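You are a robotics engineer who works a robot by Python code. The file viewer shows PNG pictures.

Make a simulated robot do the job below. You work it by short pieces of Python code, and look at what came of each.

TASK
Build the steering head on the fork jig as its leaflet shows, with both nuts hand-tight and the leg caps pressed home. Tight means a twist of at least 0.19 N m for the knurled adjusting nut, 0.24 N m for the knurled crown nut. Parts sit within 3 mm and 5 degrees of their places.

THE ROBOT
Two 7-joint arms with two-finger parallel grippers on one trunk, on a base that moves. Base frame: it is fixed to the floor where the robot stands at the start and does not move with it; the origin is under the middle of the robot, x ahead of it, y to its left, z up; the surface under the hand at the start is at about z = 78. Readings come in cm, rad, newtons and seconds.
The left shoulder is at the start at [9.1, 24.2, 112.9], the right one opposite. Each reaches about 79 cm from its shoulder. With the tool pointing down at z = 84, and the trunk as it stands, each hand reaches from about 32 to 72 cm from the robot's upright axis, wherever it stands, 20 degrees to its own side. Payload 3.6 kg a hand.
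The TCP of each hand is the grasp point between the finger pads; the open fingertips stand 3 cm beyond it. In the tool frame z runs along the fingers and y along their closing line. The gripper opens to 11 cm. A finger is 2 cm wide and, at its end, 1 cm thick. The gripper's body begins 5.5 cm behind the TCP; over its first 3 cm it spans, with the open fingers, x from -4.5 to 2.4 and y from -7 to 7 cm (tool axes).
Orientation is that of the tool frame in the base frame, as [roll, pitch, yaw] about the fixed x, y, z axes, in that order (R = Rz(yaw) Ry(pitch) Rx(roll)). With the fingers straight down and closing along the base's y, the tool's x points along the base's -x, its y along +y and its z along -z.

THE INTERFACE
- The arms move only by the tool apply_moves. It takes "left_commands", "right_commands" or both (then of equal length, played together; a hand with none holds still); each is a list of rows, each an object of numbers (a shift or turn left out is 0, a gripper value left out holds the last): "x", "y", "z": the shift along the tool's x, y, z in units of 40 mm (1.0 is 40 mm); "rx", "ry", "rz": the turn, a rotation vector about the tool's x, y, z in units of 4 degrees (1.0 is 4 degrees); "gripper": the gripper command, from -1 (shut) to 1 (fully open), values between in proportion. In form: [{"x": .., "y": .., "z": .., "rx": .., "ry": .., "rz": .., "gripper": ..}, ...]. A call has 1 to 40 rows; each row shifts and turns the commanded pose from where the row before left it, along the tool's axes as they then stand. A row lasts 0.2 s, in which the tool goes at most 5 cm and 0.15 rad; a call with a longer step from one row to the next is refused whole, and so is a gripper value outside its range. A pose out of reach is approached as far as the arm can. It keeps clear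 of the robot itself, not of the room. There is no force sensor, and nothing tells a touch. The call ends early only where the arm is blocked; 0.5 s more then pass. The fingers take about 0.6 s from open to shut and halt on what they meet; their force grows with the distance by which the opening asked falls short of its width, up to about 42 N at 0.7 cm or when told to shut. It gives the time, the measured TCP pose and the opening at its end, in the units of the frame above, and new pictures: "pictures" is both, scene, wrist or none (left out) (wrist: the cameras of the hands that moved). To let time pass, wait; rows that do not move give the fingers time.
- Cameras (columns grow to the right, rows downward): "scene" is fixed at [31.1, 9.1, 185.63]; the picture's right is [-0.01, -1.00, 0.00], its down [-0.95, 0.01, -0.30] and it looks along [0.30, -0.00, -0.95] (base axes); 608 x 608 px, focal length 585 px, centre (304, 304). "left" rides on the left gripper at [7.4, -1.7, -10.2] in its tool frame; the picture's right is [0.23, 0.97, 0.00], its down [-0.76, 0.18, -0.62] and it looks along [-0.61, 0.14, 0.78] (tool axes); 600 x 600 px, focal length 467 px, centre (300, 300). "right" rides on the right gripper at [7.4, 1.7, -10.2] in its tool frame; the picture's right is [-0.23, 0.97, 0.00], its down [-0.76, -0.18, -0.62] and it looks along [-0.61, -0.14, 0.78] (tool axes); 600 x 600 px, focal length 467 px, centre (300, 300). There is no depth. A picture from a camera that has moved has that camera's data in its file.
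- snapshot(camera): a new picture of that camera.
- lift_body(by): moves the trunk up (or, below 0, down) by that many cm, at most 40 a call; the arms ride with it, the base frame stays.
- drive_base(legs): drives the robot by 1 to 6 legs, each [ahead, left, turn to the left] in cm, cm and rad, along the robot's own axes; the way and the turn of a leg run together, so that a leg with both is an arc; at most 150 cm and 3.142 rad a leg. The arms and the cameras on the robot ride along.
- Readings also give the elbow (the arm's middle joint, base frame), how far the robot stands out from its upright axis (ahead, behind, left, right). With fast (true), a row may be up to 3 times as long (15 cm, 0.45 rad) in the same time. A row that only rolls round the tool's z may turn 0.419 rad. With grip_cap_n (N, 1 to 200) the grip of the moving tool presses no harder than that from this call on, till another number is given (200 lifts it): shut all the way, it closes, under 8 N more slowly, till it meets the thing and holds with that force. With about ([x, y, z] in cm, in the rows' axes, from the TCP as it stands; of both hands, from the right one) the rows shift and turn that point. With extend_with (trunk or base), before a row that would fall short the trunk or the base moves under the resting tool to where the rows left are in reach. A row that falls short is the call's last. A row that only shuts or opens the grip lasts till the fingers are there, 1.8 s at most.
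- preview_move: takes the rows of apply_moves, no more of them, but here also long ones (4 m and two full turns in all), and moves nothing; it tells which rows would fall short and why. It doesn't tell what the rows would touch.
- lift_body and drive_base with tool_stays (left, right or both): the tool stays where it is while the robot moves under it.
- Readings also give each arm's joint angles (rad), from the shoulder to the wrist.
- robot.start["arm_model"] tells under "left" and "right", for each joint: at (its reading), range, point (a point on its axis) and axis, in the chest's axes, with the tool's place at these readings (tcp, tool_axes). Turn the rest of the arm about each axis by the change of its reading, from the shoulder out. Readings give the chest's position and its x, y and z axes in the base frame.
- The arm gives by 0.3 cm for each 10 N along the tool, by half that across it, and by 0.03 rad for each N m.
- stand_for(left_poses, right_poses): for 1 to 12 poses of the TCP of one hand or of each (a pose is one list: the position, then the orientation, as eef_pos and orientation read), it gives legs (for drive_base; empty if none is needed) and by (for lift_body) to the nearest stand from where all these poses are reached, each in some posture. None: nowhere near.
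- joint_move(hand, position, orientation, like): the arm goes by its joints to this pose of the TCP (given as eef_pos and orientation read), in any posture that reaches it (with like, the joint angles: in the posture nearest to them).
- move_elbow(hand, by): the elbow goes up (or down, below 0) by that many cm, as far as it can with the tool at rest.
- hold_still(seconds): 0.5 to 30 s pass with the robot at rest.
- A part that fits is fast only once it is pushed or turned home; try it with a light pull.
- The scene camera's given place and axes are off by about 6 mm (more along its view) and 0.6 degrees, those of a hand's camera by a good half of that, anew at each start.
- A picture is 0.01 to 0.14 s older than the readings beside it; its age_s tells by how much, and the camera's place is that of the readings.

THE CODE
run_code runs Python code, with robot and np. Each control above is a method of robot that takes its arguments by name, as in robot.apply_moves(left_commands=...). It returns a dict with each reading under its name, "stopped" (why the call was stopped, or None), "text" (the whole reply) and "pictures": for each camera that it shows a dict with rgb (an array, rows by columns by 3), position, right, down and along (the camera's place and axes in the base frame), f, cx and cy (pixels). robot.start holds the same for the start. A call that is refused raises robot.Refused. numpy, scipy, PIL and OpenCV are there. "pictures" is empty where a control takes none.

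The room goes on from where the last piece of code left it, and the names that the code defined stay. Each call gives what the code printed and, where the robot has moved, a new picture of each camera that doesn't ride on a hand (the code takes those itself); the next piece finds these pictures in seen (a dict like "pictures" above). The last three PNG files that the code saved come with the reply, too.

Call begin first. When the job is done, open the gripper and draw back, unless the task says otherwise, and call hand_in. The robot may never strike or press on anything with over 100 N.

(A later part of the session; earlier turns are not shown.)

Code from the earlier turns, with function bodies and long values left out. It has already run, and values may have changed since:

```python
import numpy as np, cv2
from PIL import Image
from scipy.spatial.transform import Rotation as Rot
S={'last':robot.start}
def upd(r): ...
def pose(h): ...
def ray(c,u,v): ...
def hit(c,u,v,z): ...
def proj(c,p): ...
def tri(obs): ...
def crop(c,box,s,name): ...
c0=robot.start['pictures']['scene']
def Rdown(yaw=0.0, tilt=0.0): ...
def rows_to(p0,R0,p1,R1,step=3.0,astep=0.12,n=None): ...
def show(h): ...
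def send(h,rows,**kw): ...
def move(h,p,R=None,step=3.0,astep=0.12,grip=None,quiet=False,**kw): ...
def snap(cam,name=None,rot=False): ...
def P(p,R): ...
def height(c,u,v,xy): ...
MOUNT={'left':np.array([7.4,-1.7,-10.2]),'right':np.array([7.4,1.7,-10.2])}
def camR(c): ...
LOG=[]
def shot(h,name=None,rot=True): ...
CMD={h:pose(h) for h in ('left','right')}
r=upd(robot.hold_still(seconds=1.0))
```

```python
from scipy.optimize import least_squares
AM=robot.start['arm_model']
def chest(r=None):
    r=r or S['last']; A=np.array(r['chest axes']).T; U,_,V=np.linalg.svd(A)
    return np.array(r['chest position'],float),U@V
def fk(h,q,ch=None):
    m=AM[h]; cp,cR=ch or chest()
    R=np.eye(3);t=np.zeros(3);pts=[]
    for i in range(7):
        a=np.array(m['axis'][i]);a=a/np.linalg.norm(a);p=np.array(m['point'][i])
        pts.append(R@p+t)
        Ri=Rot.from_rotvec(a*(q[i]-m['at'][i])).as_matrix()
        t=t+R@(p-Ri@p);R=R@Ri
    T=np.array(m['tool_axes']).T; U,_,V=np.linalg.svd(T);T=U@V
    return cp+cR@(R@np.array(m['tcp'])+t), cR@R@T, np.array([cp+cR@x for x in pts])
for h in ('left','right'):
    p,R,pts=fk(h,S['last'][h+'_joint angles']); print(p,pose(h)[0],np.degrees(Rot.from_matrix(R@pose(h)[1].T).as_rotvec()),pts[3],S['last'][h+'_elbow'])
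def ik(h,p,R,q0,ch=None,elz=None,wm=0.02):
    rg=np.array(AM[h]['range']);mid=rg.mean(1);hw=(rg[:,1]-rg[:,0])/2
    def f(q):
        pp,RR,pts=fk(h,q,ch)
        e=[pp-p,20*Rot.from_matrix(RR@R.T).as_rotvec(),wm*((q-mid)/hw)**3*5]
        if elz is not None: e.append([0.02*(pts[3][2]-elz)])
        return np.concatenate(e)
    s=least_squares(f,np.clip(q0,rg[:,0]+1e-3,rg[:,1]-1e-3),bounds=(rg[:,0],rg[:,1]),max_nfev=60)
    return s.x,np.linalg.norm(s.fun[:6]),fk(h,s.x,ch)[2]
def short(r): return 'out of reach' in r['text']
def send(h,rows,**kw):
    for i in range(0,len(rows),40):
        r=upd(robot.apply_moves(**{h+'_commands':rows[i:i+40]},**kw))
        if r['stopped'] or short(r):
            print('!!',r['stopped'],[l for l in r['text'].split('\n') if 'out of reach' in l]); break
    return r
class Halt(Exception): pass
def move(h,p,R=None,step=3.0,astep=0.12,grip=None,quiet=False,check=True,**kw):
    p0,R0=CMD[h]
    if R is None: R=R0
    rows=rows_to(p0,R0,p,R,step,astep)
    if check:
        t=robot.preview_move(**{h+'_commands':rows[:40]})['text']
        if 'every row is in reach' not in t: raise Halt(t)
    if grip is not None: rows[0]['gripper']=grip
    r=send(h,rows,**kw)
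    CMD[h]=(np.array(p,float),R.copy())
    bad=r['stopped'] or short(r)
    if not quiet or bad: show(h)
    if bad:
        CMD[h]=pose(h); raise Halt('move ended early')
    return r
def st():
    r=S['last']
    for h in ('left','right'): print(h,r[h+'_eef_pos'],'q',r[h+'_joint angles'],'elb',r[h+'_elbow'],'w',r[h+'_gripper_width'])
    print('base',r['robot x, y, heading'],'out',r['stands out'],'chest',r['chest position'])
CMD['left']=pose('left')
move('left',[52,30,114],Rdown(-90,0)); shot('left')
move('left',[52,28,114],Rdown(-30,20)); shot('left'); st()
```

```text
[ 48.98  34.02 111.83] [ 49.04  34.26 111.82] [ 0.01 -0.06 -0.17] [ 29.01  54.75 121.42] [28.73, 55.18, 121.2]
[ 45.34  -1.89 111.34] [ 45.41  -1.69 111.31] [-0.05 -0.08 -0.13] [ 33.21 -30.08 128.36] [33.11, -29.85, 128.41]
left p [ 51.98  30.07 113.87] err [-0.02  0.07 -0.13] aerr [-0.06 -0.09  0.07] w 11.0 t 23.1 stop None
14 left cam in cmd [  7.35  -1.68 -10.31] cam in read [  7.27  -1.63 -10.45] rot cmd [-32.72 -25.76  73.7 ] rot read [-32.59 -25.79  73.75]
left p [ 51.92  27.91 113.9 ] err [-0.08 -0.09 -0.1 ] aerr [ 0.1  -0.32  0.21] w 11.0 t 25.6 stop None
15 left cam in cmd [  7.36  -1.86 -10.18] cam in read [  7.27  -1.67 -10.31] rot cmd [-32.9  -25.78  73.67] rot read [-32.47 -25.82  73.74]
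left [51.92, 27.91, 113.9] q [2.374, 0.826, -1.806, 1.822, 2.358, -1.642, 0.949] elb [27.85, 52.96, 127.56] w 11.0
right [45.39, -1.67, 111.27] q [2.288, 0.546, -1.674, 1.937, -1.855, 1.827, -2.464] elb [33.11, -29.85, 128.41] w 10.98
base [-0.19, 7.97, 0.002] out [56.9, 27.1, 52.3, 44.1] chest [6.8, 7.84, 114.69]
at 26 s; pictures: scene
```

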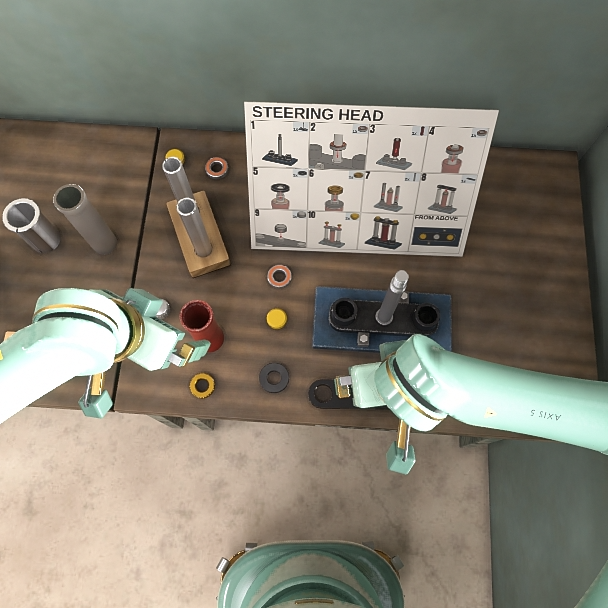

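```python
p=np.array([64,20,126.]); 
z=np.array([0.8,-0.6,0.2]); y=c0['position']-(p-8*z); y/=np.linalg.norm(y); z=z-y*(y@z); z/=np.linalg.norm(z)
for s in (1,-1):
    R=np.stack([np.cross(s*y,z),s*y,z],1)
    print(s,np.degrees(np.linalg.norm(Rot.from_matrix(CMD['left'][1].T@R).as_rotvec())),robot.preview_move(left_commands=rows_to(*CMD['left'],p,R))['text'])
R=np.stack([np.cross(y,z),y,z],1); print(R)
```

```text
1 134.52512472353828 every row is in reach
-1 98.27903829431851 every row is in reach
[[ 0.48 -0.39  0.79]
 [ 0.78 -0.23 -0.59]
 [ 0.41  0.89  0.19]]
at 26 s; pictures: scene
```

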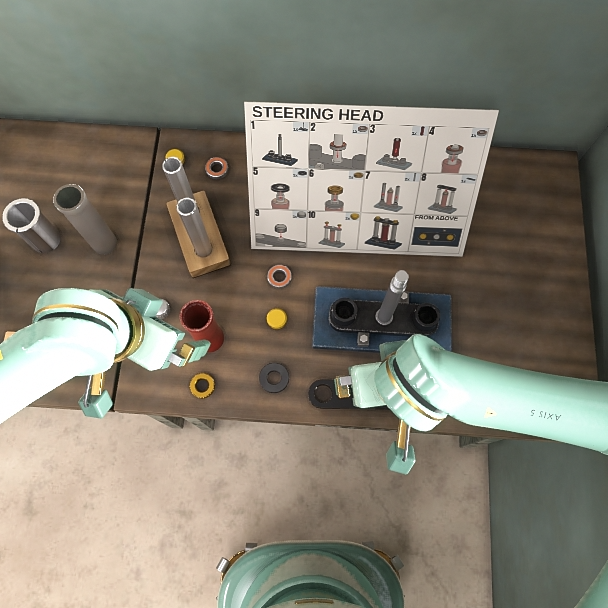

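```python
R=np.stack([np.cross(-y,z),-y,z],1)
move('left',p,R); st()
cs=snap('scene')
def overlay(c,box,s,lines,name,rot=False):
    im=np.array(Image.fromarray(c['rgb']).crop(box).resize((int((box[2]-box[0])*s),int((box[3]-box[1])*s)),Image.BICUBIC))
    for pts,col in lines:
        uv=((proj(c,np.array(pts))-box[:2])*s-0.5)
        cv2.polylines(im,[np.round(uv*8).astype(np.int32)],False,col,1,cv2.LINE_AA,3)
    if rot: im=np.rot90(im,2)
    Image.fromarray(im).save(name)
pp,RR=pose('left'); L=[]
for x in range(-10,13,2): L.append(([pp+RR@[x,0,4],pp+RR@[x,0,-24]],(255,0,0) if x==0 else (0,0,255) if x%10==0 else (255,255,0)))
for zz in range(-24,5,2): L.append(([pp+RR@[-10,0,zz],pp+RR@[12,0,zz]],(255,0,0) if zz==0 else (0,0,255) if zz%10==0 else (255,255,0)))
u,v=proj(cs,pp+RR@[0,0,-10]).astype(int)
overlay(cs,(max(0,u-160),v-160,u+160,v+160),3.5,L,'a.png')
```

```text
left p [ 63.77  19.86 125.83] err [-0.23 -0.14 -0.17] aerr [ 0.03 -0.02 -0.29] w 11.0 t 29.0 stop None
left [63.77, 19.86, 125.83] q [1.562, 0.77, -1.033, 1.845, 0.586, -0.496, 2.225] elb [32.67, 52.18, 110.73] w 11.0
right [45.4, -1.64, 111.28] q [2.297, 0.548, -1.665, 1.936, -1.855, 1.841, -2.471] elb [33.07, -29.68, 128.05] w 10.98
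base [-0.19, 7.97, 0.002] out [69.1, 27.1, 51.7, 44.0] chest [6.88, 8.01, 114.26]
at 29 s; pictures: scene, a.png
```

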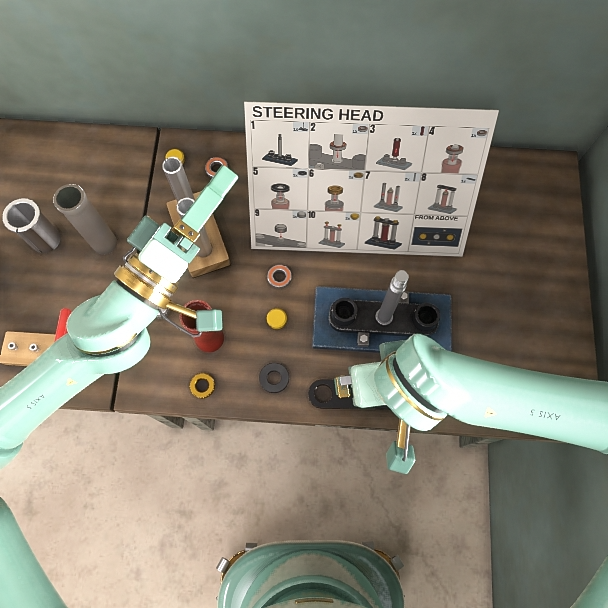

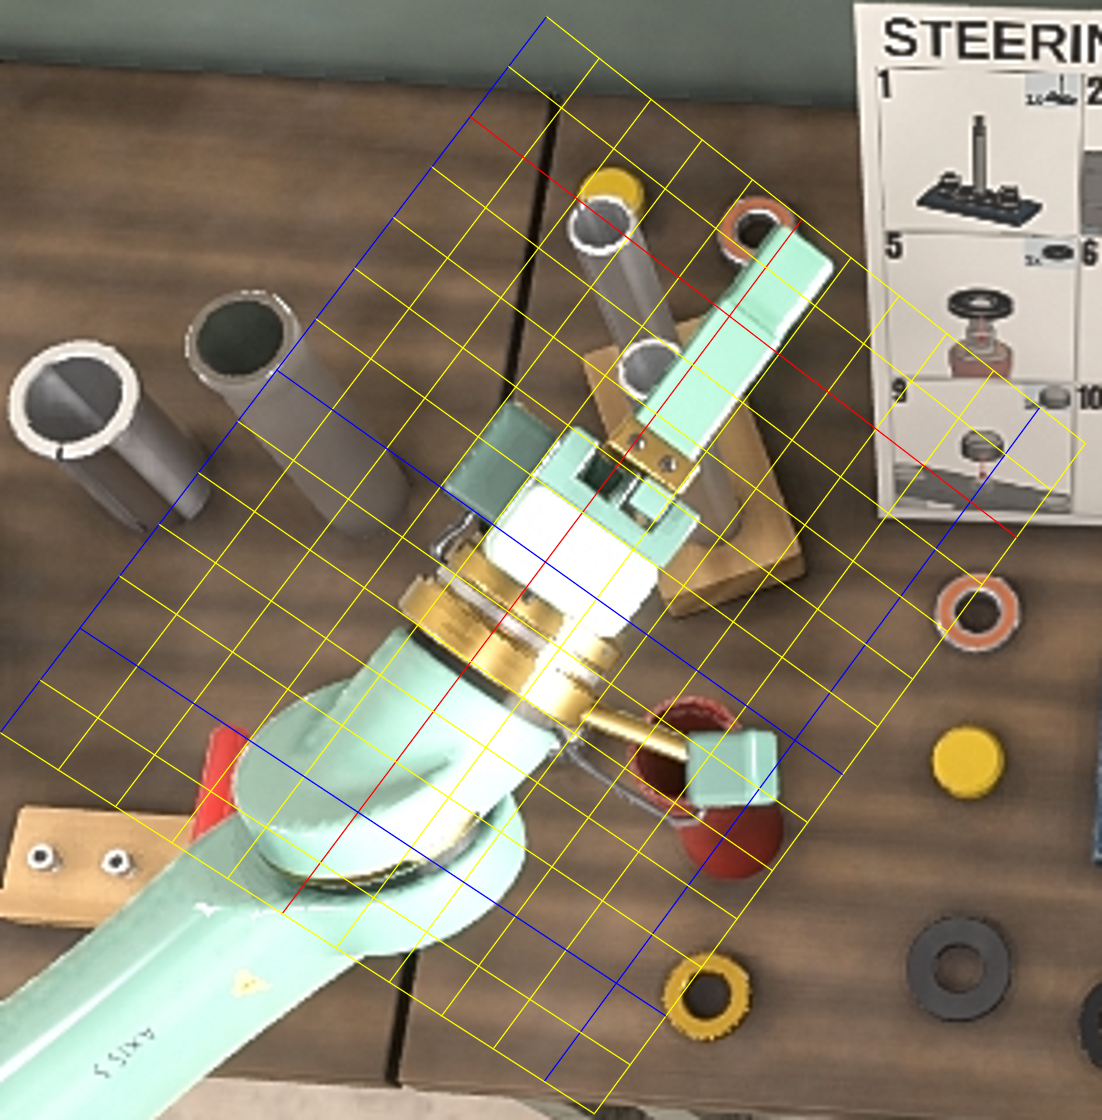

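```python
move('left',[50,28,118],Rdown(-30,20))
r=upd(robot.lift_body(by=7)); CMD={h:pose(h) for h in ('left','right')}; st(); print(r['chest axes'])
def chest_at(bx,by,hd):
    cp,cR=chest(); b=S['last']['robot x, y, heading']
    Rz=Rot.from_euler('z',hd-b[2]).as_matrix()
    return Rz@(cp-[b[0],b[1],0])+[bx,by,0],Rz@cR
def look_R(yaw,tilt,roll):
    return Rdown(yaw,tilt)@Rot.from_euler('z',roll,degrees=True).as_matrix()
rng=np.random.default_rng(0)
def ik_all(h,p,R,ch=None,n=12,elzs=(None,)):
    rg=np.array(AM[h]['range']);out=[]
    for i in range(n):
        q,e,pts=ik(h,np.array(p,float),R,rng.uniform(rg[:,0],rg[:,1]),ch,elz=elzs[i%len(elzs)])
        if e<0.1:
            m=np.min(np.minimum(q-rg[:,0],rg[:,1]-q))
            if not any(np.abs(q-o[0]).max()<0.3 for o in out): out.append((q,m,pts))
    return out
ch=chest_at(12,5,-0.1)
for p,R in [([52,-22,114],Rdown(35,35)),([55,-24,112],Rdown(45,45)),([52,-22,114],look_R(20,55,-60)),([55,-24,108],look_R(25,70,-80))]:
    print(p, R[:,0],R[:,2])
    for q,m,pts in ik_all('right',p,R,ch,elzs=(80,160,None)): print('  ',q,round(m,2),pts[3],pts[5])
```

```text
left p [ 50.02  28.17 117.79] err [ 0.02  0.17 -0.21] aerr [-0.1  -0.    0.37] w 11.0 t 32.5 stop None
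left [50.07, 27.95, 124.79] q [2.271, 0.794, -1.616, 1.721, 2.466, -1.868, 1.031] elb [27.04, 52.38, 133.16] w 11.0
right [45.28, -1.57, 118.17] q [2.274, 0.52, -1.731, 1.852, -1.81, 1.794, -2.524] elb [30.99, -29.14, 135.44] w 10.98
base [-0.19, 7.97, 0.002] out [55.0, 27.1, 51.1, 43.4] chest [4.84, 8.01, 120.59]
[[0.9913, 0.0024, -0.1318], [-0.0024, 1.0, -0.0001], [0.1318, 0.0004, 0.9913]]
[52, -22, 114] [-0.67 -0.47 -0.57] [ 0.47  0.33 -0.82]
   [ 1.34  1.19 -0.79  2.32 -2.11  1.7   3.  ] 0.0 [ 27.02 -49.11 117.52] [ 43.1  -28.28 129.59]
   [ 0.91  0.63 -0.11  2.32  2.59 -2.86  1.58] 0.0 [ 34.56 -39.73 104.36] [ 43.06 -28.26 129.55]
   [ 0.01  2.57  0.07  2.32 -0.58  0.34  2.66] 0.0 [ 20.98 -37.07 146.08] [ 43.07 -28.25 129.57]
[55, -24, 112] [-0.5  -0.5  -0.71] [ 0.5   0.5  -0.71]
   [-1.15  1.77  1.44  2.2  -1.66  1.02  2.8 ] 0.0 [ 22.2  -50.47 122.54] [ 45.49 -33.51 125.43]
   [ 2.74  1.24 -2.57  2.2   2.12 -0.75  0.03] 0.0 [ 21.6  -49.39 129.09] [ 45.51 -33.49 125.45]
   [ 1.08  1.27 -0.67  2.2   2.   -1.32  0.34] 0.31 [ 23.66 -49.9  115.83] [ 45.5  -33.5  125.44]
   [ 0.73  0.54  0.1   2.2  -2.86  2.5   2.02] 0.0 [ 32.23 -37.66 100.03] [ 45.49 -33.51 125.42]
   [ 2.69 -0.31  2.5   2.2   1.14  1.53  0.3 ] 0.07 [ 35.9  -13.68 144.23] [ 45.5  -33.5  125.44]
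   [-0.13  2.3   0.08  2.2   2.86 -0.35 -0.79] 0.0 [ 22.49 -43.48 139.91] [ 45.49 -33.49 125.44]
[52, -22, 114] [ 0.03 -0.91 -0.41] [ 0.77  0.28 -0.57]
[55, -24, 108] [ 0.36 -0.92 -0.16] [ 0.85  0.4  -0.34]
   [ 0.31  0.11  0.37  2.45  1.48 -1.93 -1.13] 0.06 [ 24.21 -24.85  90.42] [ 38.82 -31.55 114.5 ]
   [ 0.23  1.39 -0.27  2.45  0.74 -0.62 -0.44] 0.06 [ 16.89 -50.45 114.19] [ 38.82 -31.55 114.5 ]
   [ 2.42 -0.26  2.57  2.45  1.63  2.04 -1.68] 0.0 [ 41.71 -15.67 138.54] [ 38.82 -31.56 114.51]
   [ 0.65  1.49 -0.74  2.45  0.56 -0.55 -0.23] 0.06 [ 17.51 -50.92 117.51] [ 38.82 -31.55 114.5 ]
   [ 0.61 -0.4   0.69  2.45  2.59  2.67 -0.22] 0.0 [ 32.96 -10.83  95.21] [ 38.83 -31.58 114.53]
   [-1.15  1.64  1.02  2.45  0.38 -0.51 -0.03] 0.0 [ 18.15 -51.02 120.19] [ 38.81 -31.56 114.5 ]
   [ 0.74  1.5  -0.83  2.45 -2.86  0.54  2.64] 0.0 [ 17.56 -50.95 117.83] [ 38.85 -31.6  114.57]
   [-0.37  1.87  0.12  2.45 -0.13 -0.51  0.62] 0.06 [ 20.57 -50.01 127.33] [ 38.82 -31.55 114.5 ]
at 34 s; pictures: scene
```

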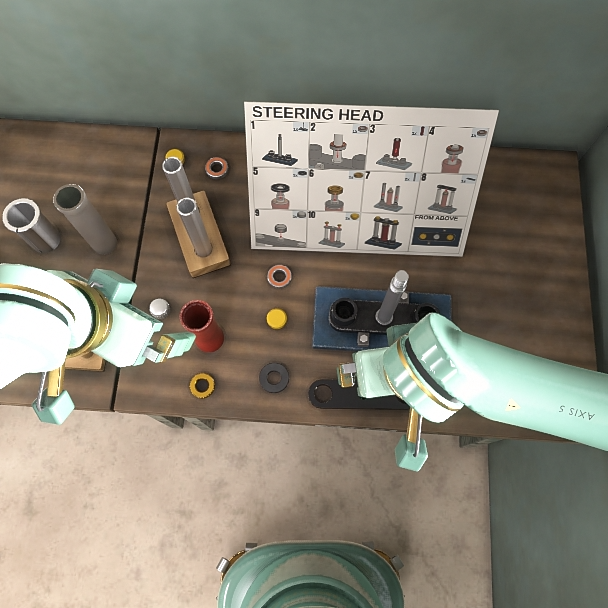

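```python
CAMR={h:np.array(CMD[h][1]).T@camR(snap(h)) for h in ('left','right')}
def fake_cam(h,p,R):
    C=R@CAMR[h]; return dict(position=p+R@MOUNT[h],right=C[:,0],down=C[:,1],along=C[:,2],f=466.8,cx=300.,cy=300.)
rg=np.array(AM['right']['range']);mid=rg.mean(1);hw=(rg[:,1]-rg[:,0])/2
def fobs(q):
    p,R,pts=fk('right',q,ch); c=fake_cam('right',p,R)
    uv=proj(c,np.array([61,-6,94.]))
    return np.concatenate([(uv-[300,170])/20,(c['position']-[40,-32,103])/3,[max(0,-30-pts[3][1]),max(0,-31-pts[5][1]),max(0,p[1]+24),max(0,94-pts[3][2]),3*abs(R[2,0])],3*((q-mid)/hw)**5])
res=[]
for i in range(25):
    s=least_squares(fobs,rng.uniform(rg[:,0],rg[:,1]),bounds=(rg[:,0],rg[:,1]),max_nfev=80)
    if not any(np.abs(s.x-o[1]).max()<0.3 for o in res): res.append((s.cost,s.x))
res.sort(key=lambda a:a[0])
for c_,q in res[:5]:
    p,R,pts=fk('right',q,ch); print(round(c_,2),q,'tcp',p,'z',R[:,2],'x',R[:,0],'elb',pts[3],'wr',pts[5])
```

```text
2.35 [ 0.58 -0.18  0.42  1.83 -1.48 -2.24  0.46] tcp [ 37.96 -41.58 109.68] z [-0.83 -0.54  0.14] x [-0.55  0.78 -0.28] elb [ 32.54 -17.02  93.57] wr [ 53.78 -31.4  106.97]
2.41 [ 0.57 -0.17  0.41  1.82  0.04  2.25  1.96] tcp [ 38.07 -41.48 109.71] z [-0.83 -0.53  0.15] x [-0.55  0.79 -0.26] elb [ 32.5  -17.12  93.53] wr [ 53.92 -31.41 106.77]
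2.46 [-0.31  0.38 -0.01  2.28  0.5   2.33 -1.05] tcp [ 29.6  -43.2  104.66] z [-0.24 -0.87  0.43] x [ 0.97 -0.17  0.18] elb [  5.56 -30.21  92.93] wr [ 34.08 -26.65  96.44]
4.72 [-0.53  0.24  0.33  2.37 -1.71  0.8  -0.28] tcp [ 44.5  -22.87  96.8 ] z [ 0.88  0.47 -0.05] x [ 0.45 -0.78  0.44] elb [ -0.51 -26.49  94.93] wr [ 27.79 -31.87  97.82]
6.43 [-0.61  0.38  0.24  2.3   2.24 -0.59  2.48] tcp [ 43.67 -22.82  96.15] z [0.88 0.47 0.06] x [ 0.31 -0.67  0.68] elb [ -1.9  -30.06  97.2 ] wr [ 26.93 -31.74  95.08]
at 34 s; pictures: none, as the robot has not moved
```

```python
qobs=res[3][1].copy()
move('right',[40,-1,118])
r=upd(robot.drive_base(legs=[[0,11,0]])); CMD={h:pose(h) for h in ('left','right')}; st()
p,R,pts=fk('right',qobs); print(p,pts[3])
def jmove(h,p,R,like):
    r=upd(robot.joint_move(hand=h,position=[float(x) for x in p],orientation=[float(x) for x in Rot.from_matrix(R).as_euler('xyz')],like=[float(x) for x in like]))
    CMD[h]=(np.array(p,float),R.copy()); show(h)
    if r['stopped']: CMD[h]=pose(h); raise Halt(r['text'])
    return r
jmove('right',p,R,qobs); st()
shot('right','r.png')
```

```text
right p [ 39.89  -1.12 117.96] err [-0.11 -0.12 -0.04] aerr [0. 0. 0.] w 10.98 t 35.5 stop None
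left [49.95, 38.85, 124.95] q [2.272, 0.794, -1.616, 1.721, 2.466, -1.868, 1.031] elb [26.71, 63.16, 133.26] w 11.0
right [39.89, 9.84, 117.97] q [2.295, 0.546, -1.67, 2.039, -1.787, 1.803, -2.36] elb [30.09, -19.0, 135.98] w 10.98
base [0.09, 18.73, -0.002] out [54.9, 27.1, 51.0, 44.1] chest [4.74, 18.86, 120.61]
[34.86 -5.63 96.84] [ -9.56 -13.74  94.92]
right p [34.81 -5.73 97.02] err [-0.05 -0.1   0.18] aerr [-0.07  0.19  0.08] w 10.98 t 42.4 stop None
left [49.94, 38.9, 124.95] q [2.274, 0.794, -1.616, 1.719, 2.47, -1.871, 1.031] elb [26.71, 63.16, 133.26] w 11.0
right [34.81, -5.73, 97.02] q [-0.541, 0.271, 0.328, 2.379, -1.689, 0.763, -0.272] elb [-9.93, -14.33, 95.07] w 10.98
base [0.09, 18.73, -0.002] out [54.9, 27.1, 51.1, 41.2] chest [4.77, 18.98, 120.53]
16 right cam in cmd [  7.27   1.58 -10.31] cam in read [  7.11   1.74 -10.22] rot cmd [-27.55 -34.45  98.69] rot read [-27.32 -34.43  98.62]
at 42 s; pictures: scene, r.png
```

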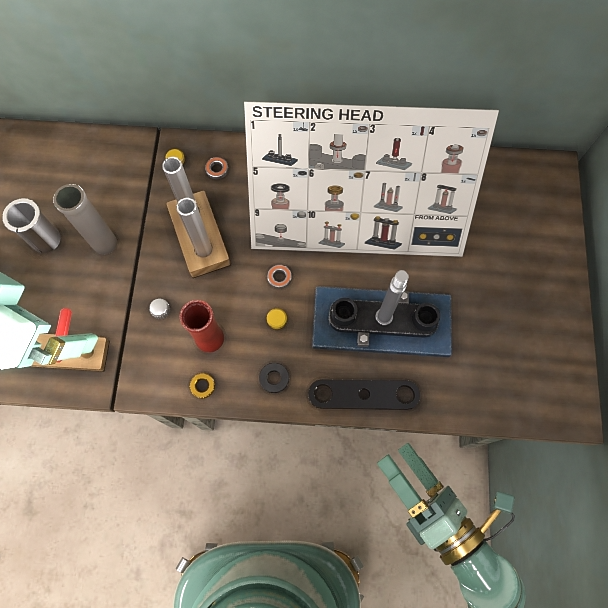

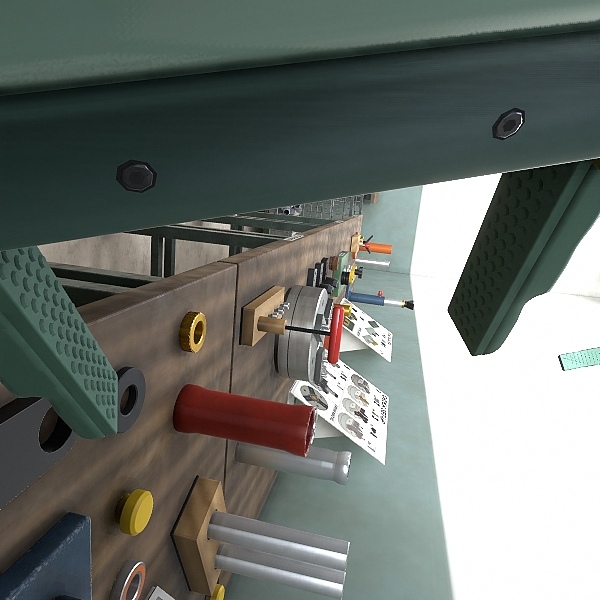

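```python
def drive_to(x,y,hd,**kw):
    b=S['last']['robot x, y, heading']; legs=[]
    d=np.array([x-b[0],y-b[1]]);c_,s_=np.cos(b[2]),np.sin(b[2])
    if np.linalg.norm(d)>0.3: legs.append([float(c_*d[0]+s_*d[1]),float(-s_*d[0]+c_*d[1]),0.])
    if abs(hd-b[2])>0.01: legs.append([0.,0.,float(hd-b[2])])
    r=upd(robot.drive_base(legs=legs,**kw))
    for h in ('left','right'): CMD[h]=pose(h)
    print('stopped',r['stopped']); st()
    if r['stopped']: raise Halt(r['text'])
drive_to(12,5,-0.1)
shot('right','r.png')
print(S['last']['text'])
```

```text
stopped None
left [63.56, 20.42, 124.97] q [2.274, 0.794, -1.616, 1.719, 2.47, -1.871, 1.031] elb [43.21, 47.22, 133.0] w 11.0
right [44.34, -22.53, 96.88] q [-0.541, 0.272, 0.328, 2.377, -1.688, 0.764, -0.272] elb [-0.9, -27.05, 95.36] w 10.98
base [12.09, 5.22, -0.097] out [54.9, 29.7, 51.0, 41.2] chest [16.66, 4.69, 120.51]
17 right cam in cmd [  7.27   1.75 -10.26] cam in read [  7.27   1.75 -10.26] rot cmd [-27.54 -34.59  98.82] rot read [-27.54 -34.59  98.82]
time_s: 45.0
left_eef_pos: [63.56, 20.42, 124.97]
left_orientation: [3.136, 0.358, 2.521]
left_gripper_width: 11.0
left_joint angles: [2.274, 0.794, -1.616, 1.719, 2.47, -1.871, 1.031]
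left_elbow: [43.21, 47.22, 133.0]
right_eef_pos: [44.34, -22.53, 96.88]
right_orientation: [-1.63, -0.452, -1.043]
right_gripper_width: 10.98
right_joint angles: [-0.541, 0.272, 0.328, 2.377, -1.688, 0.764, -0.272]
right_elbow: [-0.9, -27.05, 95.36]
trunk travel left (down, up): [-31.9, 44.4]
robot x, y, heading: [12.09, 5.22, -0.097]
stands out: [54.9, 29.7, 51.0, 41.2]
chest position: [16.66, 4.69, 120.51]
chest axes: [[0.9871, -0.0913, -0.1315], [0.0922, 0.9957, 0.0004], [0.1309, -0.0125, 0.9913]]
at 45 s; pictures: scene, r.png
```

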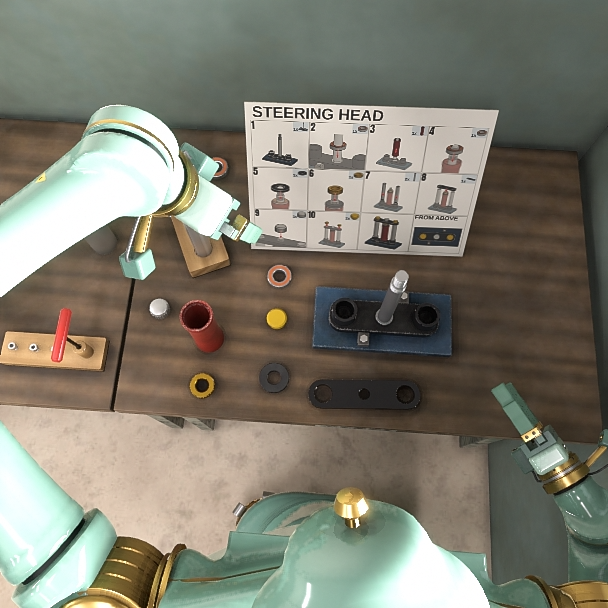

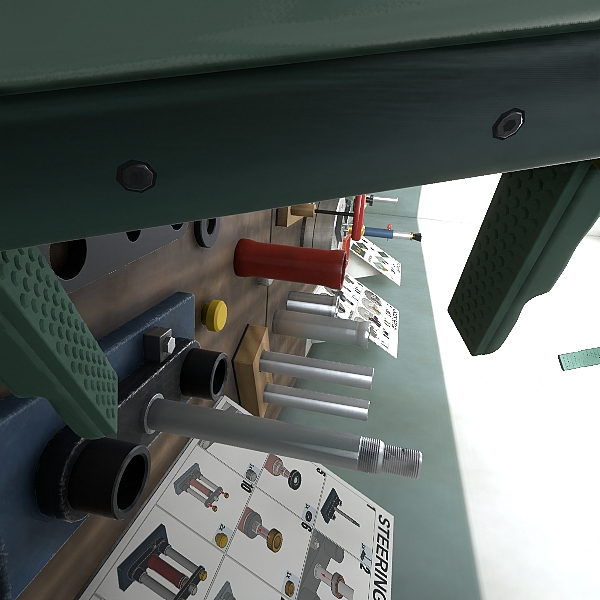

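```python
print(tri([(c0,402,276.5),(LOG[17],179,136),(LOG[3],380,366)]))
cal=[]
for p,R in [([56,8,114],Rdown(-30,15)),([54,2,113],Rdown(-10,5)),([52,-4,112],Rdown(10,15)),([58,-2,114],Rdown(0,25)),([62,6,114],Rdown(-25,25)),([62,8,113],Rdown(-50,5)),([62,10,113],Rdown(-80,5))]:
    try:
        move('left',p,R,quiet=True); shot('left'); cal.append(len(LOG)-1)
    except Halt as e: print('halt',e)
st()
def sheet(ids,name,n=3,s=450):
    rows=(len(ids)+n-1)//n; W=Image.new('RGB',(n*s,rows*s))
    for k,i in enumerate(ids): W.paste(Image.fromarray(LOG[i]['rgb']).rotate(180).resize((s,s)),((k%n)*s,(k//n)*s))
    W.save(name)
sheet(cal,'a.png')
```

```text
(array([ 62.  ,  -5.86, 103.27]), [array([ 0.5, -2.3]), array([-3.2,  1.1]), array([-0.5, -6.2])])
18 left cam in cmd [  7.28  -1.98 -10.26] cam in read [  7.29  -1.91 -10.24] rot cmd [-32.48 -25.62  74.05] rot read [-32.52 -25.85  73.8 ]
19 left cam in cmd [  7.25  -1.86 -10.27] cam in read [  7.28  -1.81 -10.28] rot cmd [-32.84 -25.66  73.86] rot read [-32.54 -25.82  73.77]
20 left cam in cmd [  7.55  -1.89 -10.24] cam in read [  7.52  -1.88 -10.32] rot cmd [-32.59 -25.57  73.95] rot read [-32.61 -25.83  73.75]
21 left cam in cmd [  7.43  -1.83 -10.16] cam in read [  7.34  -2.06 -10.22] rot cmd [-32.41 -25.74  73.69] rot read [-32.44 -25.75  73.72]
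22 left cam in cmd [  7.39  -1.91 -10.16] cam in read [  7.17  -1.84 -10.16] rot cmd [-32.43 -25.96  73.81] rot read [-32.75 -25.71  73.74]
23 left cam in cmd [  7.42  -1.82 -10.22] cam in read [  7.34  -1.83 -10.2 ] rot cmd [-32.58 -25.84  73.64] rot read [-32.59 -25.88  73.75]
24 left cam in cmd [  7.26  -1.95 -10.04] cam in read [  7.26  -1.74 -10.14] rot cmd [-32.46 -25.73  73.88] rot read [-32.45 -25.7   73.62]
left [61.78, 9.95, 112.9] q [2.025, 0.476, -1.648, 1.623, 2.471, -1.871, 0.433] elb [49.5, 37.7, 129.24] w 11.0
right [44.25, -22.54, 96.78] q [-0.541, 0.272, 0.328, 2.377, -1.688, 0.764, -0.272] elb [-0.9, -27.05, 95.36] w 10.98
base [12.09, 5.22, -0.097] out [56.3, 29.7, 42.3, 41.2] chest [16.58, 4.69, 120.56]
at 55 s; pictures: scene, a.png
```

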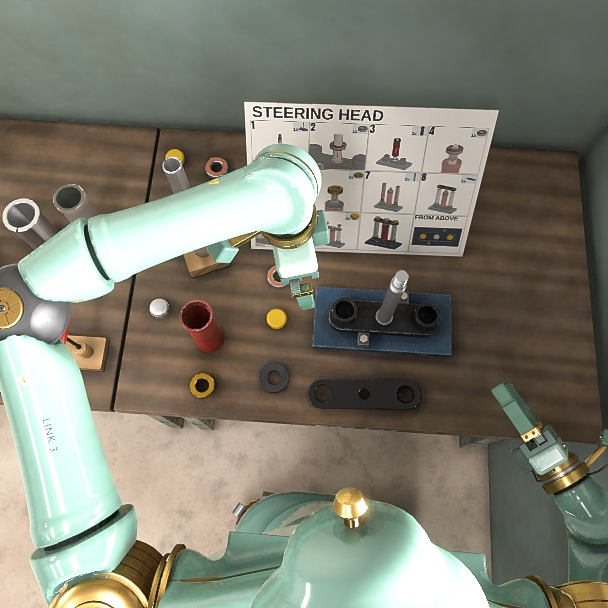

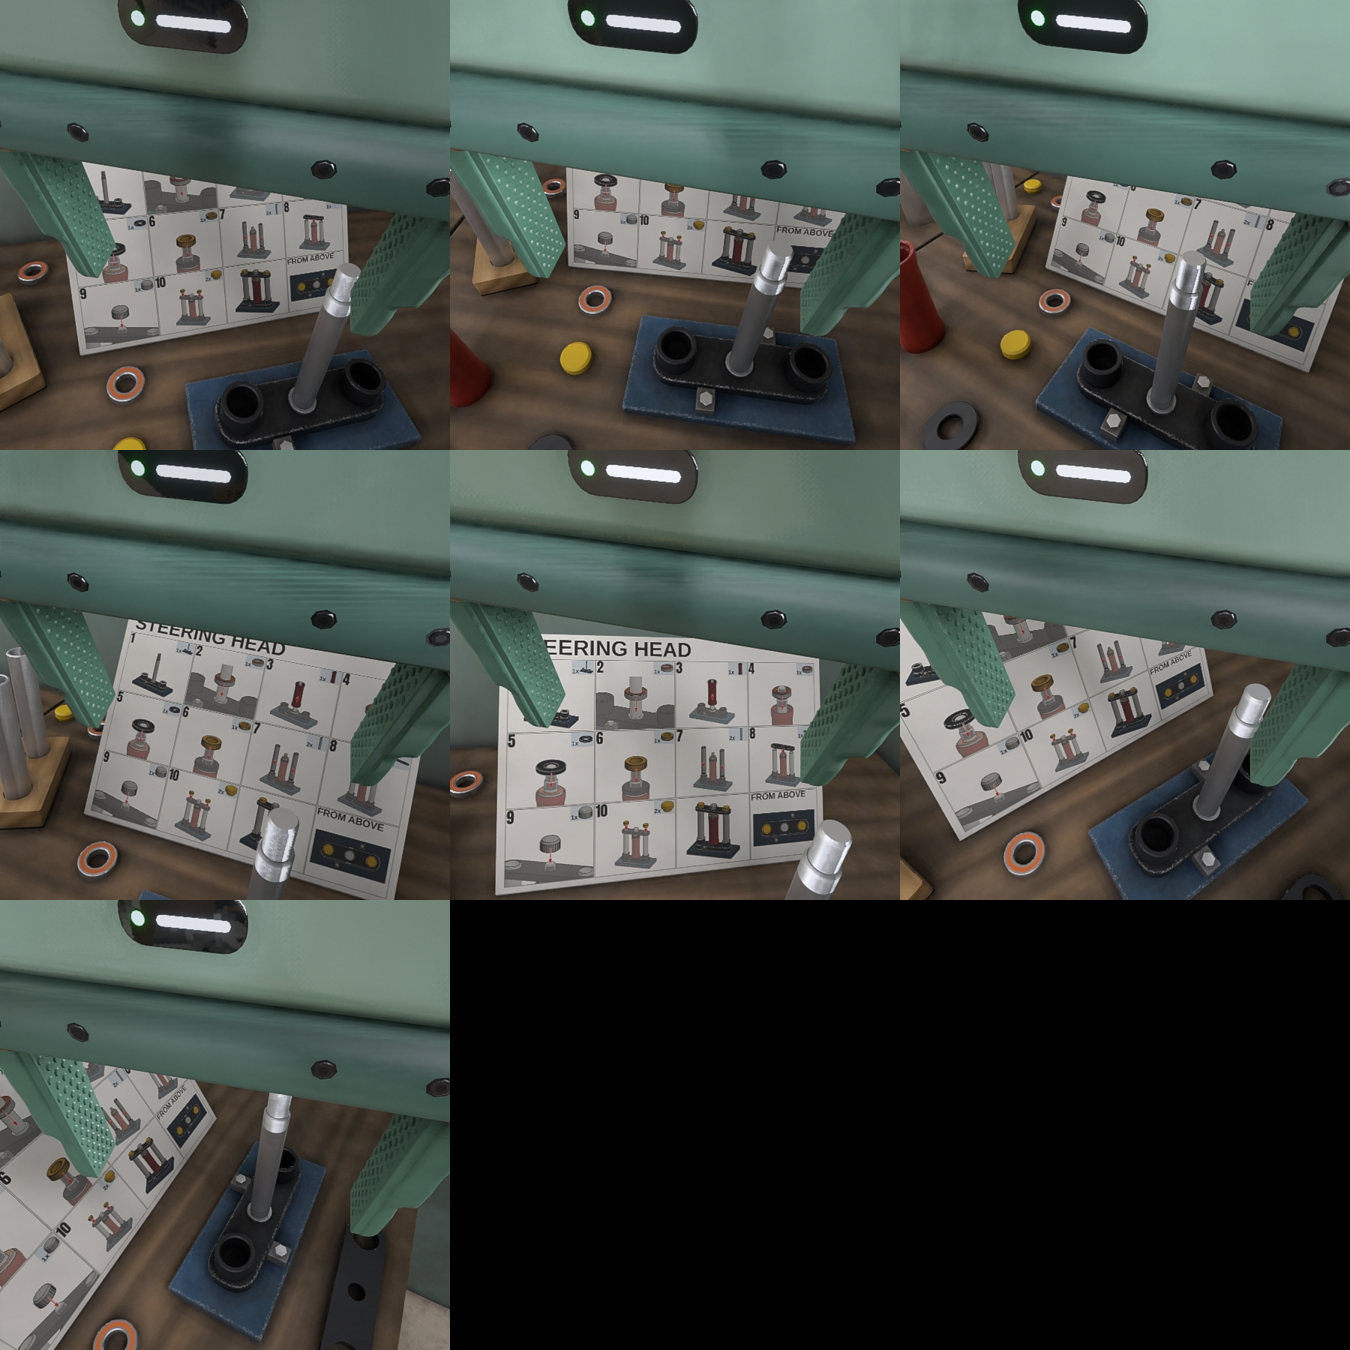

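```python
def Rflip(yaw,tilt): return look_R(yaw,tilt,180)
cal2=[]
for p,R in [([66,4,113],Rdown(-125,0)),([63,0,113],Rflip(-10,20)),([60,-2,112],Rflip(-20,45)),([58,-3,112],Rflip(-15,60)),([60,6,110],Rflip(5,55)),([60,9,104],Rflip(0,45)),([63,12,96],Rflip(0,45))]:
    try:
        move('left',p,R,quiet=True); shot('left'); cal2.append(len(LOG)-1); print(S['last']['left_joint angles'],S['last']['left_elbow'])
    except Halt as e: print('halt',e); break
st(); sheet(cal2,'a.png')
```

```text
25 left cam in cmd [  7.23  -1.72 -10.13] cam in read [  7.21  -1.59 -10.18] rot cmd [-32.49 -25.8   73.7 ] rot read [-32.46 -25.77  73.83]
[1.906, 0.18, -1.506, 1.21, 2.475, -2.155, -0.29] [51.84, 28.83, 126.89]
26 left cam in cmd [  7.28  -1.57 -10.03] cam in read [  7.49  -1.59 -10.22] rot cmd [-32.71 -25.85  73.61] rot read [-32.47 -25.8   73.64]
[1.712, 0.164, -1.253, 1.585, 2.049, -2.251, -1.084] [52.38, 28.34, 121.76]
27 left cam in cmd [  7.24  -1.56 -10.31] cam in read [  7.37  -1.52 -10.18] rot cmd [-32.7  -25.86  73.87] rot read [-32.57 -25.85  73.87]
[1.555, 0.215, -1.255, 2.002, 1.515, -2.171, -1.086] [52.27, 29.8, 116.49]
28 left cam in cmd [  7.42  -1.67 -10.33] cam in read [  7.48  -1.68 -10.17] rot cmd [-32.46 -25.64  73.75] rot read [-32.35 -25.63  73.71]
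[1.557, 0.161, -1.407, 2.115, 1.299, -2.325, -0.787] [52.22, 27.99, 116.2]
29 left cam in cmd [  7.52  -1.92 -10.46] cam in read [  7.37  -1.44 -10.22] rot cmd [-32.65 -25.6   73.64] rot read [-32.43 -25.79  73.65]
[1.738, 0.321, -1.58, 2.166, 1.672, -2.491, -0.307] [51.7, 32.77, 121.59]
30 left cam in cmd [  7.47  -1.71 -10.28] cam in read [  7.44  -1.67 -10.22] rot cmd [-32.23 -26.01  73.64] rot read [-32.55 -25.75  73.81]
[1.529, 0.476, -1.506, 2.203, 1.471, -2.257, -0.644] [50.56, 37.84, 115.48]
31 left cam in cmd [  7.26  -1.6  -10.29] cam in read [  7.37  -1.74 -10.33] rot cmd [-32.29 -26.03  73.7 ] rot read [-32.62 -25.77  73.86]
[1.332, 0.576, -1.552, 2.098, 1.066, -1.957, -0.902] [47.82, 40.89, 110.66]
left [62.96, 11.93, 95.89] q [1.332, 0.576, -1.552, 2.098, 1.066, -1.957, -0.902] elb [47.82, 40.89, 110.66] w 11.0
right [44.23, -22.53, 96.79] q [-0.541, 0.271, 0.325, 2.372, -1.686, 0.764, -0.279] elb [-0.78, -27.07, 95.53] w 10.98
base [12.09, 5.22, -0.097] out [53.5, 29.7, 44.6, 41.2] chest [16.64, 4.76, 120.78]
at 66 s; pictures: scene, a.png
```

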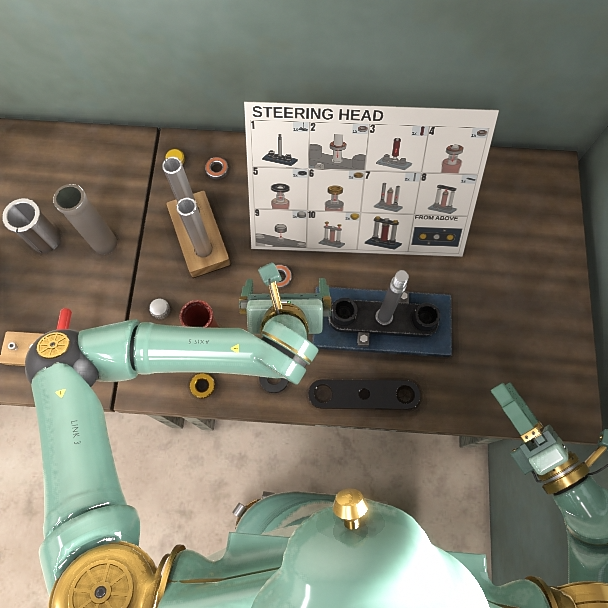

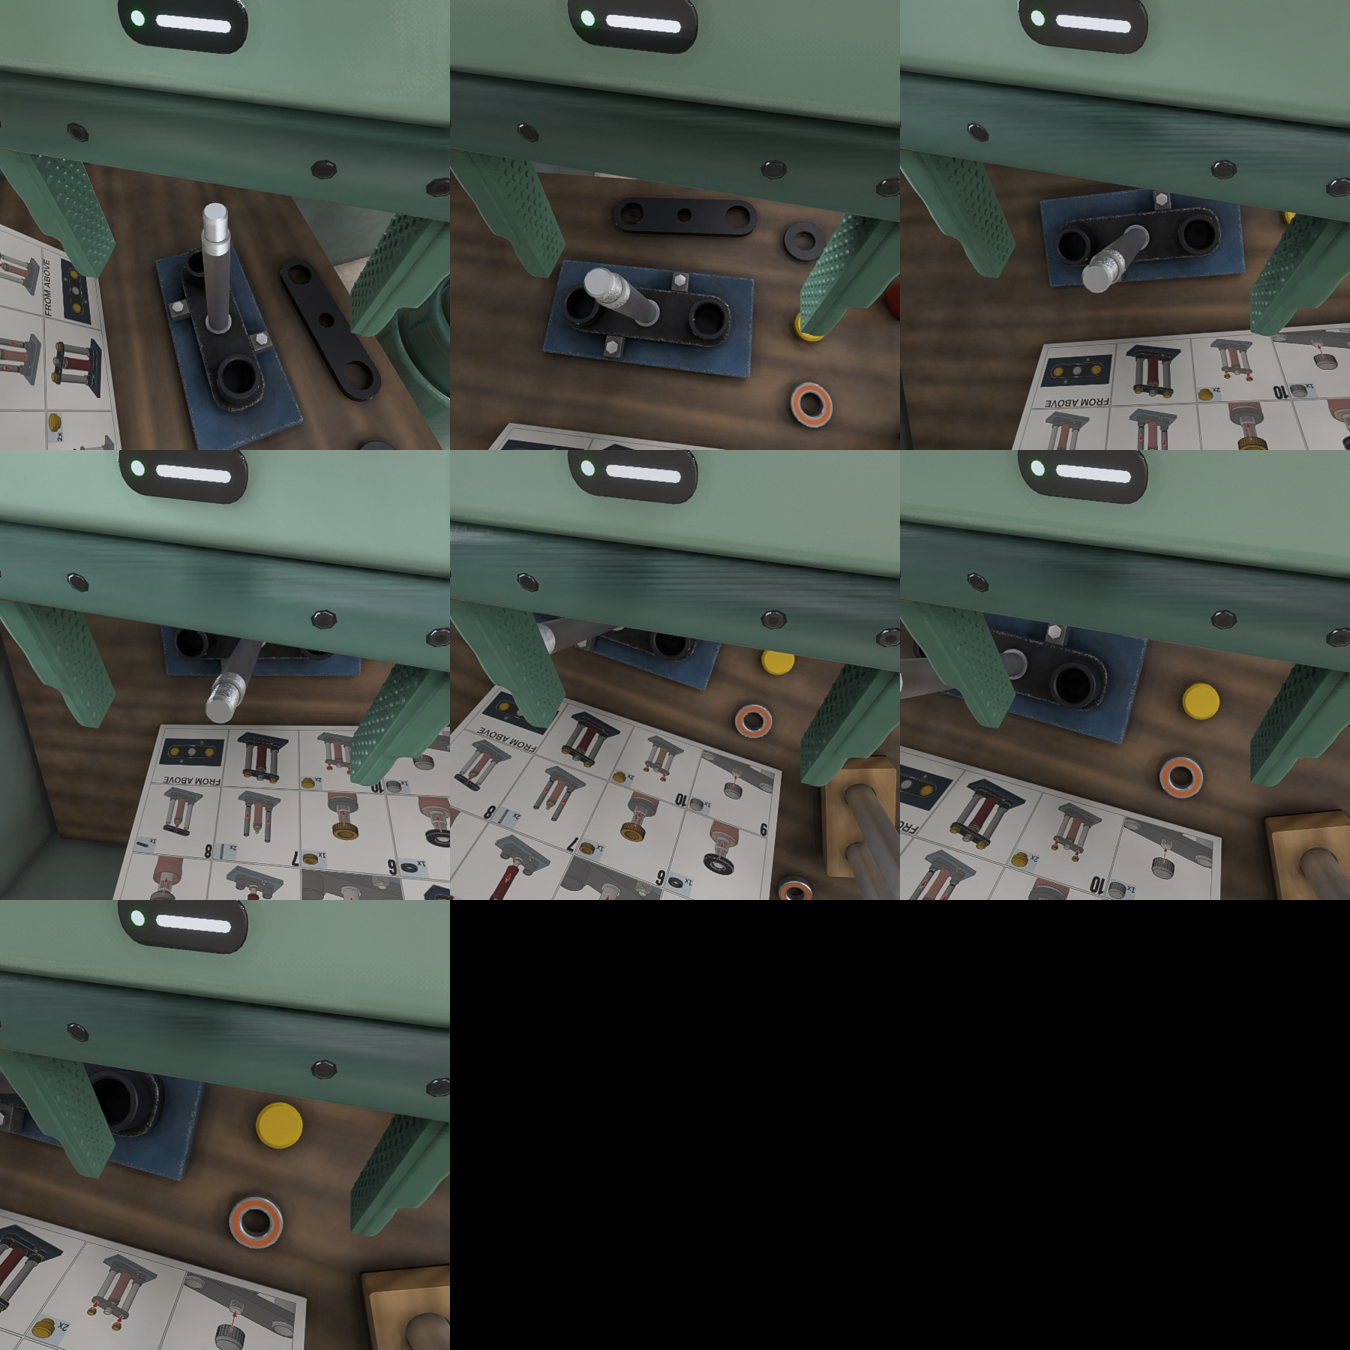

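```python
from scipy.ndimage import map_coordinates, gaussian_filter
def gmask(rgb):
    a=cv2.GaussianBlur(rgb,(0,0),1.2).astype(float)
    g=(a[...,1]-a[...,0]>0.16*a[...,1]+2)&(a[...,1]>=a[...,2]-2)
    g=cv2.morphologyEx(g.astype(np.uint8),cv2.MORPH_OPEN,np.ones((5,5),np.uint8))
    return cv2.dilate(g,np.ones((9,9),np.uint8))>0
# leaflet frame from the scene picture
A=hit(c0,251,249.5,78.3);B=hit(c0,463,256,78.3)
ex=(B-A)/np.linalg.norm(B-A); hx=np.cross([0,0,1],ex); hx*=np.sign(hx[0]); ey=0.518*hx+0.855*np.array([0,0,1])
LF=[A,ex,ey]; SC=14
def rectify(c):
    A,ex,ey=LF
    X,Y=np.meshgrid(np.arange(46*SC)/SC-2,32-np.arange(34*SC)/SC)
    Pw=A+X[...,None]*ex+Y[...,None]*ey
    uv=(proj(c,Pw)-0.5).astype(np.float32)
    g=cv2.cvtColor(c['rgb'],cv2.COLOR_RGB2GRAY)
    ok=cv2.remap((~gmask(c['rgb'])).astype(np.uint8),uv[...,0],uv[...,1],cv2.INTER_NEAREST)
    ok[((Pw-c['position'])@c['along'])<1]=0
    return cv2.remap(g,uv[...,0],uv[...,1],cv2.INTER_CUBIC),ok
def r2w(pts):
    A,ex,ey=LF; return A+(pts[:,0]/SC-2)[:,None]*ex+(32-pts[:,1]/SC)[:,None]*ey
def lnorm(g):
    g=g.astype(np.float32); g=cv2.GaussianBlur(g,(0,0),1.0); m=cv2.GaussianBlur(g,(0,0),10); s=np.sqrt(cv2.GaussianBlur((g-m)**2,(0,0),10)+30)
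    return np.clip(128+45*(g-m)/s,0,255).astype(np.uint8)
REF=LOG[22]; gr,okr=rectify(REF)
mk=np.zeros_like(okr); mk[4*SC:31*SC,3*SC:43*SC]=1; mk&=cv2.erode(okr,np.ones((21,21),np.uint8))
fr=cv2.goodFeaturesToTrack(cv2.GaussianBlur(gr,(0,0),1.5),300,0.02,12,mask=mk,blockSize=7)
sift=cv2.SIFT_create(); kr,dr=sift.detectAndCompute(gr,mk); nr=lnorm(gr)
def match_leaf(c):
    g,ok=rectify(c); k,d=sift.detectAndCompute(g,cv2.erode(ok,np.ones((7,7),np.uint8)))
    if d is None or len(k)<8: return None
    ms=[m for m,n in cv2.BFMatcher().knnMatch(dr,d,k=2) if m.distance<0.85*n.distance and np.linalg.norm(np.subtract(kr[m.queryIdx].pt,k[m.trainIdx].pt))<45]
    if len(ms)<6: return None
    M,inl=cv2.estimateAffinePartial2D(np.float32([kr[m.queryIdx].pt for m in ms]),np.float32([k[m.trainIdx].pt for m in ms]),ransacReprojThreshold=4)
    H=np.vstack([M,[0,0,1]])
    for it in range(2):
        w=cv2.warpPerspective(g,H,g.shape[::-1],flags=cv2.WARP_INVERSE_MAP|cv2.INTER_CUBIC); wo=cv2.erode(cv2.warpPerspective(ok,H,g.shape[::-1],flags=cv2.WARP_INVERSE_MAP|cv2.INTER_NEAREST),np.ones((21,21),np.uint8))
        f2,stt,er=cv2.calcOpticalFlowPyrLK(nr,lnorm(w),fr,None,winSize=(21,21),maxLevel=1)
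        a=fr[:,0];b=cv2.perspectiveTransform(f2,H)[:,0]
        good=(stt[:,0]>0)&(wo[a[:,1].astype(int),a[:,0].astype(int)]>0)&(er[:,0]<14)
        if good.sum()<10: return None
        H,inl=cv2.findHomography(a[good],b[good],cv2.RANSAC,1.0)
    i=inl[:,0]>0
    return proj(REF,r2w(a[good][i])),proj(c,r2w(b[good][i]))
LOG.append(dict(c0,hand='scene')); iS=len(LOG)-1
MT={}
for i,c in enumerate(LOG):
    if i==22: continue
    try: m=match_leaf(c)
    except Exception as e: m=None
    if m is not None: MT[i]=m; print(i,c['hand'],len(m[0]),end='; ')
Image.fromarray(np.hstack([gr,rectify(LOG[29])[0]])).save('a.png')
```

```text
0 right 196; 1 right 89; 2 right 74; 3 right 85; 7 left 17; 9 right 100; 14 left 13; 15 left 98; 17 right 91; 18 left 142; 19 left 87; 20 left 91; 21 left 172; 23 left 116; 24 left 87; 25 left 49; 27 left 89; 28 left 120; 29 left 136; 30 left 66; 31 left 33; 32 scene 202;
at 66 s; pictures: a.png
```

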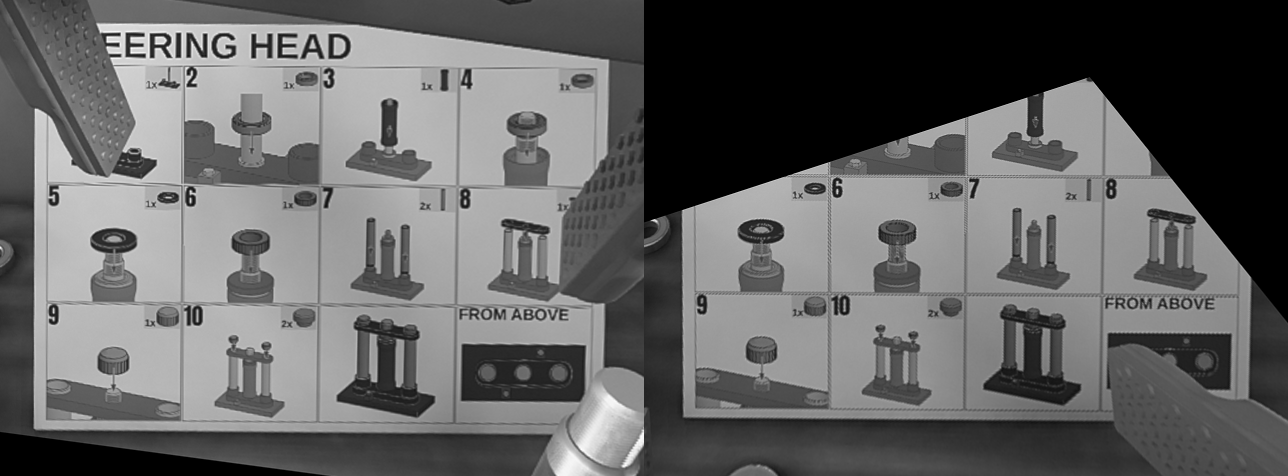

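```python
def corr(c,x):
    C=camR(c); U,_,V=np.linalg.svd(C); C=U@V; C2=C@Rot.from_rotvec(x[3:6]).as_matrix()
    d=dict(c); d.update(position=np.array(c['position'])+C@x[:3],right=C2[:,0],down=C2[:,1],along=C2[:,2]); return d
def rays(c,uv):
    return c['along']+np.outer((uv[:,0]-c['cx'])/c['f'],c['right'])+np.outer((uv[:,1]-c['cy'])/c['f'],c['down'])
HI={'left':0,'right':6,'scene':12}
n0=np.cross(ex,ey); cen=A+21*ex+15*ey
def leafpts(cref,uv,pl):
    n=n0+pl[0]*ex+pl[1]*ey; o=cen+pl[2]*n0; d=rays(cref,uv)
    return cref['position']+d*(((o-cref['position'])@n)/(d@n))[:,None]
use=[i for i in MT if len(MT[i][0])>25]
def f1(x,per=False):
    cr=corr(LOG[22],x[:6]); out=[]
    for i in use:
        k=HI[LOG[i]['hand']]; e=proj(corr(LOG[i],x[k:k+6]),leafpts(cr,MT[i][0],x[18:21]))-MT[i][1]
        if per: print(i,LOG[i]['hand'],e.mean(0),e.std(0))
        out.append(e.ravel()/np.sqrt(len(e))*2)
    out.append(x[:18]/np.array(([.4]*3+[.007]*3)*2+[.8]*3+[.012]*3))
    return np.concatenate(out)
s=least_squares(f1,np.zeros(21)); x1=s.x
for k in (0,6,12): print(x1[k:k+3],np.degrees(x1[k+3:k+6]))
_=f1(x1,True)
```

```text
[-0.12  0.26 -0.85] [-0.4  -0.17  0.22]
[-0.06  0.47 -0.21] [ 0.52 -0.21  0.18]
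[ 0.04 -0.28 -0.37] [ 0.49 -0.02  0.25]
0 right [0.9  1.12] [0.82 0.85]
1 right [0.59 0.02] [0.16 0.25]
2 right [-0.97 -0.88] [0.15 0.25]
3 right [0.75 0.75] [0.23 0.42]
9 right [-0.71  1.11] [0.39 0.36]
15 left [0.45 0.03] [0.18 0.18]
17 right [-0.7  -2.07] [0.26 0.58]
18 left [0.03 0.73] [0.31 0.17]
19 left [ 0.09 -0.56] [0.11 0.11]
20 left [0.17 0.37] [0.08 0.09]
21 left [1.15 0.26] [0.22 0.2 ]
23 left [-1.04  0.69] [0.42 0.29]
24 left [-0.26  0.54] [0.12 0.33]
25 left [0.58 0.38] [0.1  0.34]
27 left [-0.11 -0.94] [0.17 0.29]
28 left [0.78 1.02] [0.34 0.26]
29 left [-0.82 -0.24] [0.26 0.23]
30 left [-0.97  2.11] [0.49 0.33]
31 left [ 0.02 -1.17] [0.46 0.15]
32 scene [-0.   -0.02] [0.24 0.11]
at 66 s; pictures: none, as the robot has not moved
```

```python
XC=x1[:18].copy()
def cc(c): 
    k=HI[c['hand']]; return corr(c,XC[k:k+6])
def circ(P,r,n=72,a0=0,a1=360,Rm=None):
    a=np.radians(np.linspace(a0,a1,n)); v=np.stack([r*np.cos(a),r*np.sin(a),0*a],1)
    if Rm is not None: v=v@Rm.T
    return np.array(P,float)+v
def fingers(p,R,w):
    L=[]
    for s in (1,-1):
        L.append(([p+R@np.array(v) for v in [(1,s*w/2,-3),(1,s*w/2,3),(-1,s*w/2,3),(-1,s*w/2,-3)]],(255,0,0)))
    return L
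c=cc(LOG[31]); overlay(c,(0,100,600,400),2.2,fingers(*LOG[31]['read'],11),'a.png')
# rough points
def un(i,k,u,v): return (cc(LOG[i]),600-(u-450*(k%3))*4/3,600-(v-450*(k//3))*4/3)
G={}
G['bear']=tri([un(18,0,125,384),un(23,5,1024,852),un(26,1,811,404),un(31,6,256,1222)])
G['boltA']=tri([un(19,1,706,399),un(23,5,1208,858),un(26,1,680,280),un(25,0,262,339)])
G['boltB']=tri([un(20,2,1203,381),un(26,1,611,346),un(25,0,178,308)])
G['stem']=tri([un(23,5,1258,693),un(25,0,215,211),un(26,1,598,279),un(28,3,220,709)])
G['cap']=tri([un(19,1,575,355),un(30,5,1200,700),un(31,6,279,1126)])
for k,v in G.items(): print(k,v)
```

```text
bear (array([72.25, 13.85, 78.8 ]), [array([-0.9,  0.5]), array([-1.6, -1.3]), array([-1. , -0.9]), array([-1. , -1.5])])
boltA (array([58.55, -1.9 , 82.1 ]), [array([0.2, 0.1]), array([-0.7, -0.4]), array([-0.4, -0.5]), array([0.3, 0.4])])
boltB (array([66.76, -9.8 , 82.07]), [array([ 0. , -0.8]), array([-1.7, -1.2]), array([0.1, 1.8])])
stem (array([ 62.58,  -5.8 , 103.26]), [array([-0.2,  0.7]), array([-1.3, -0.3]), array([-1.5, -1.4]), array([1.7, 0. ])])
cap (array([63.13, 14.11, 80.97]), [array([ 0.1, -0.3]), array([-1.4, -0.5]), array([1.9, 0.1])])
at 66 s; pictures: a.png
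```

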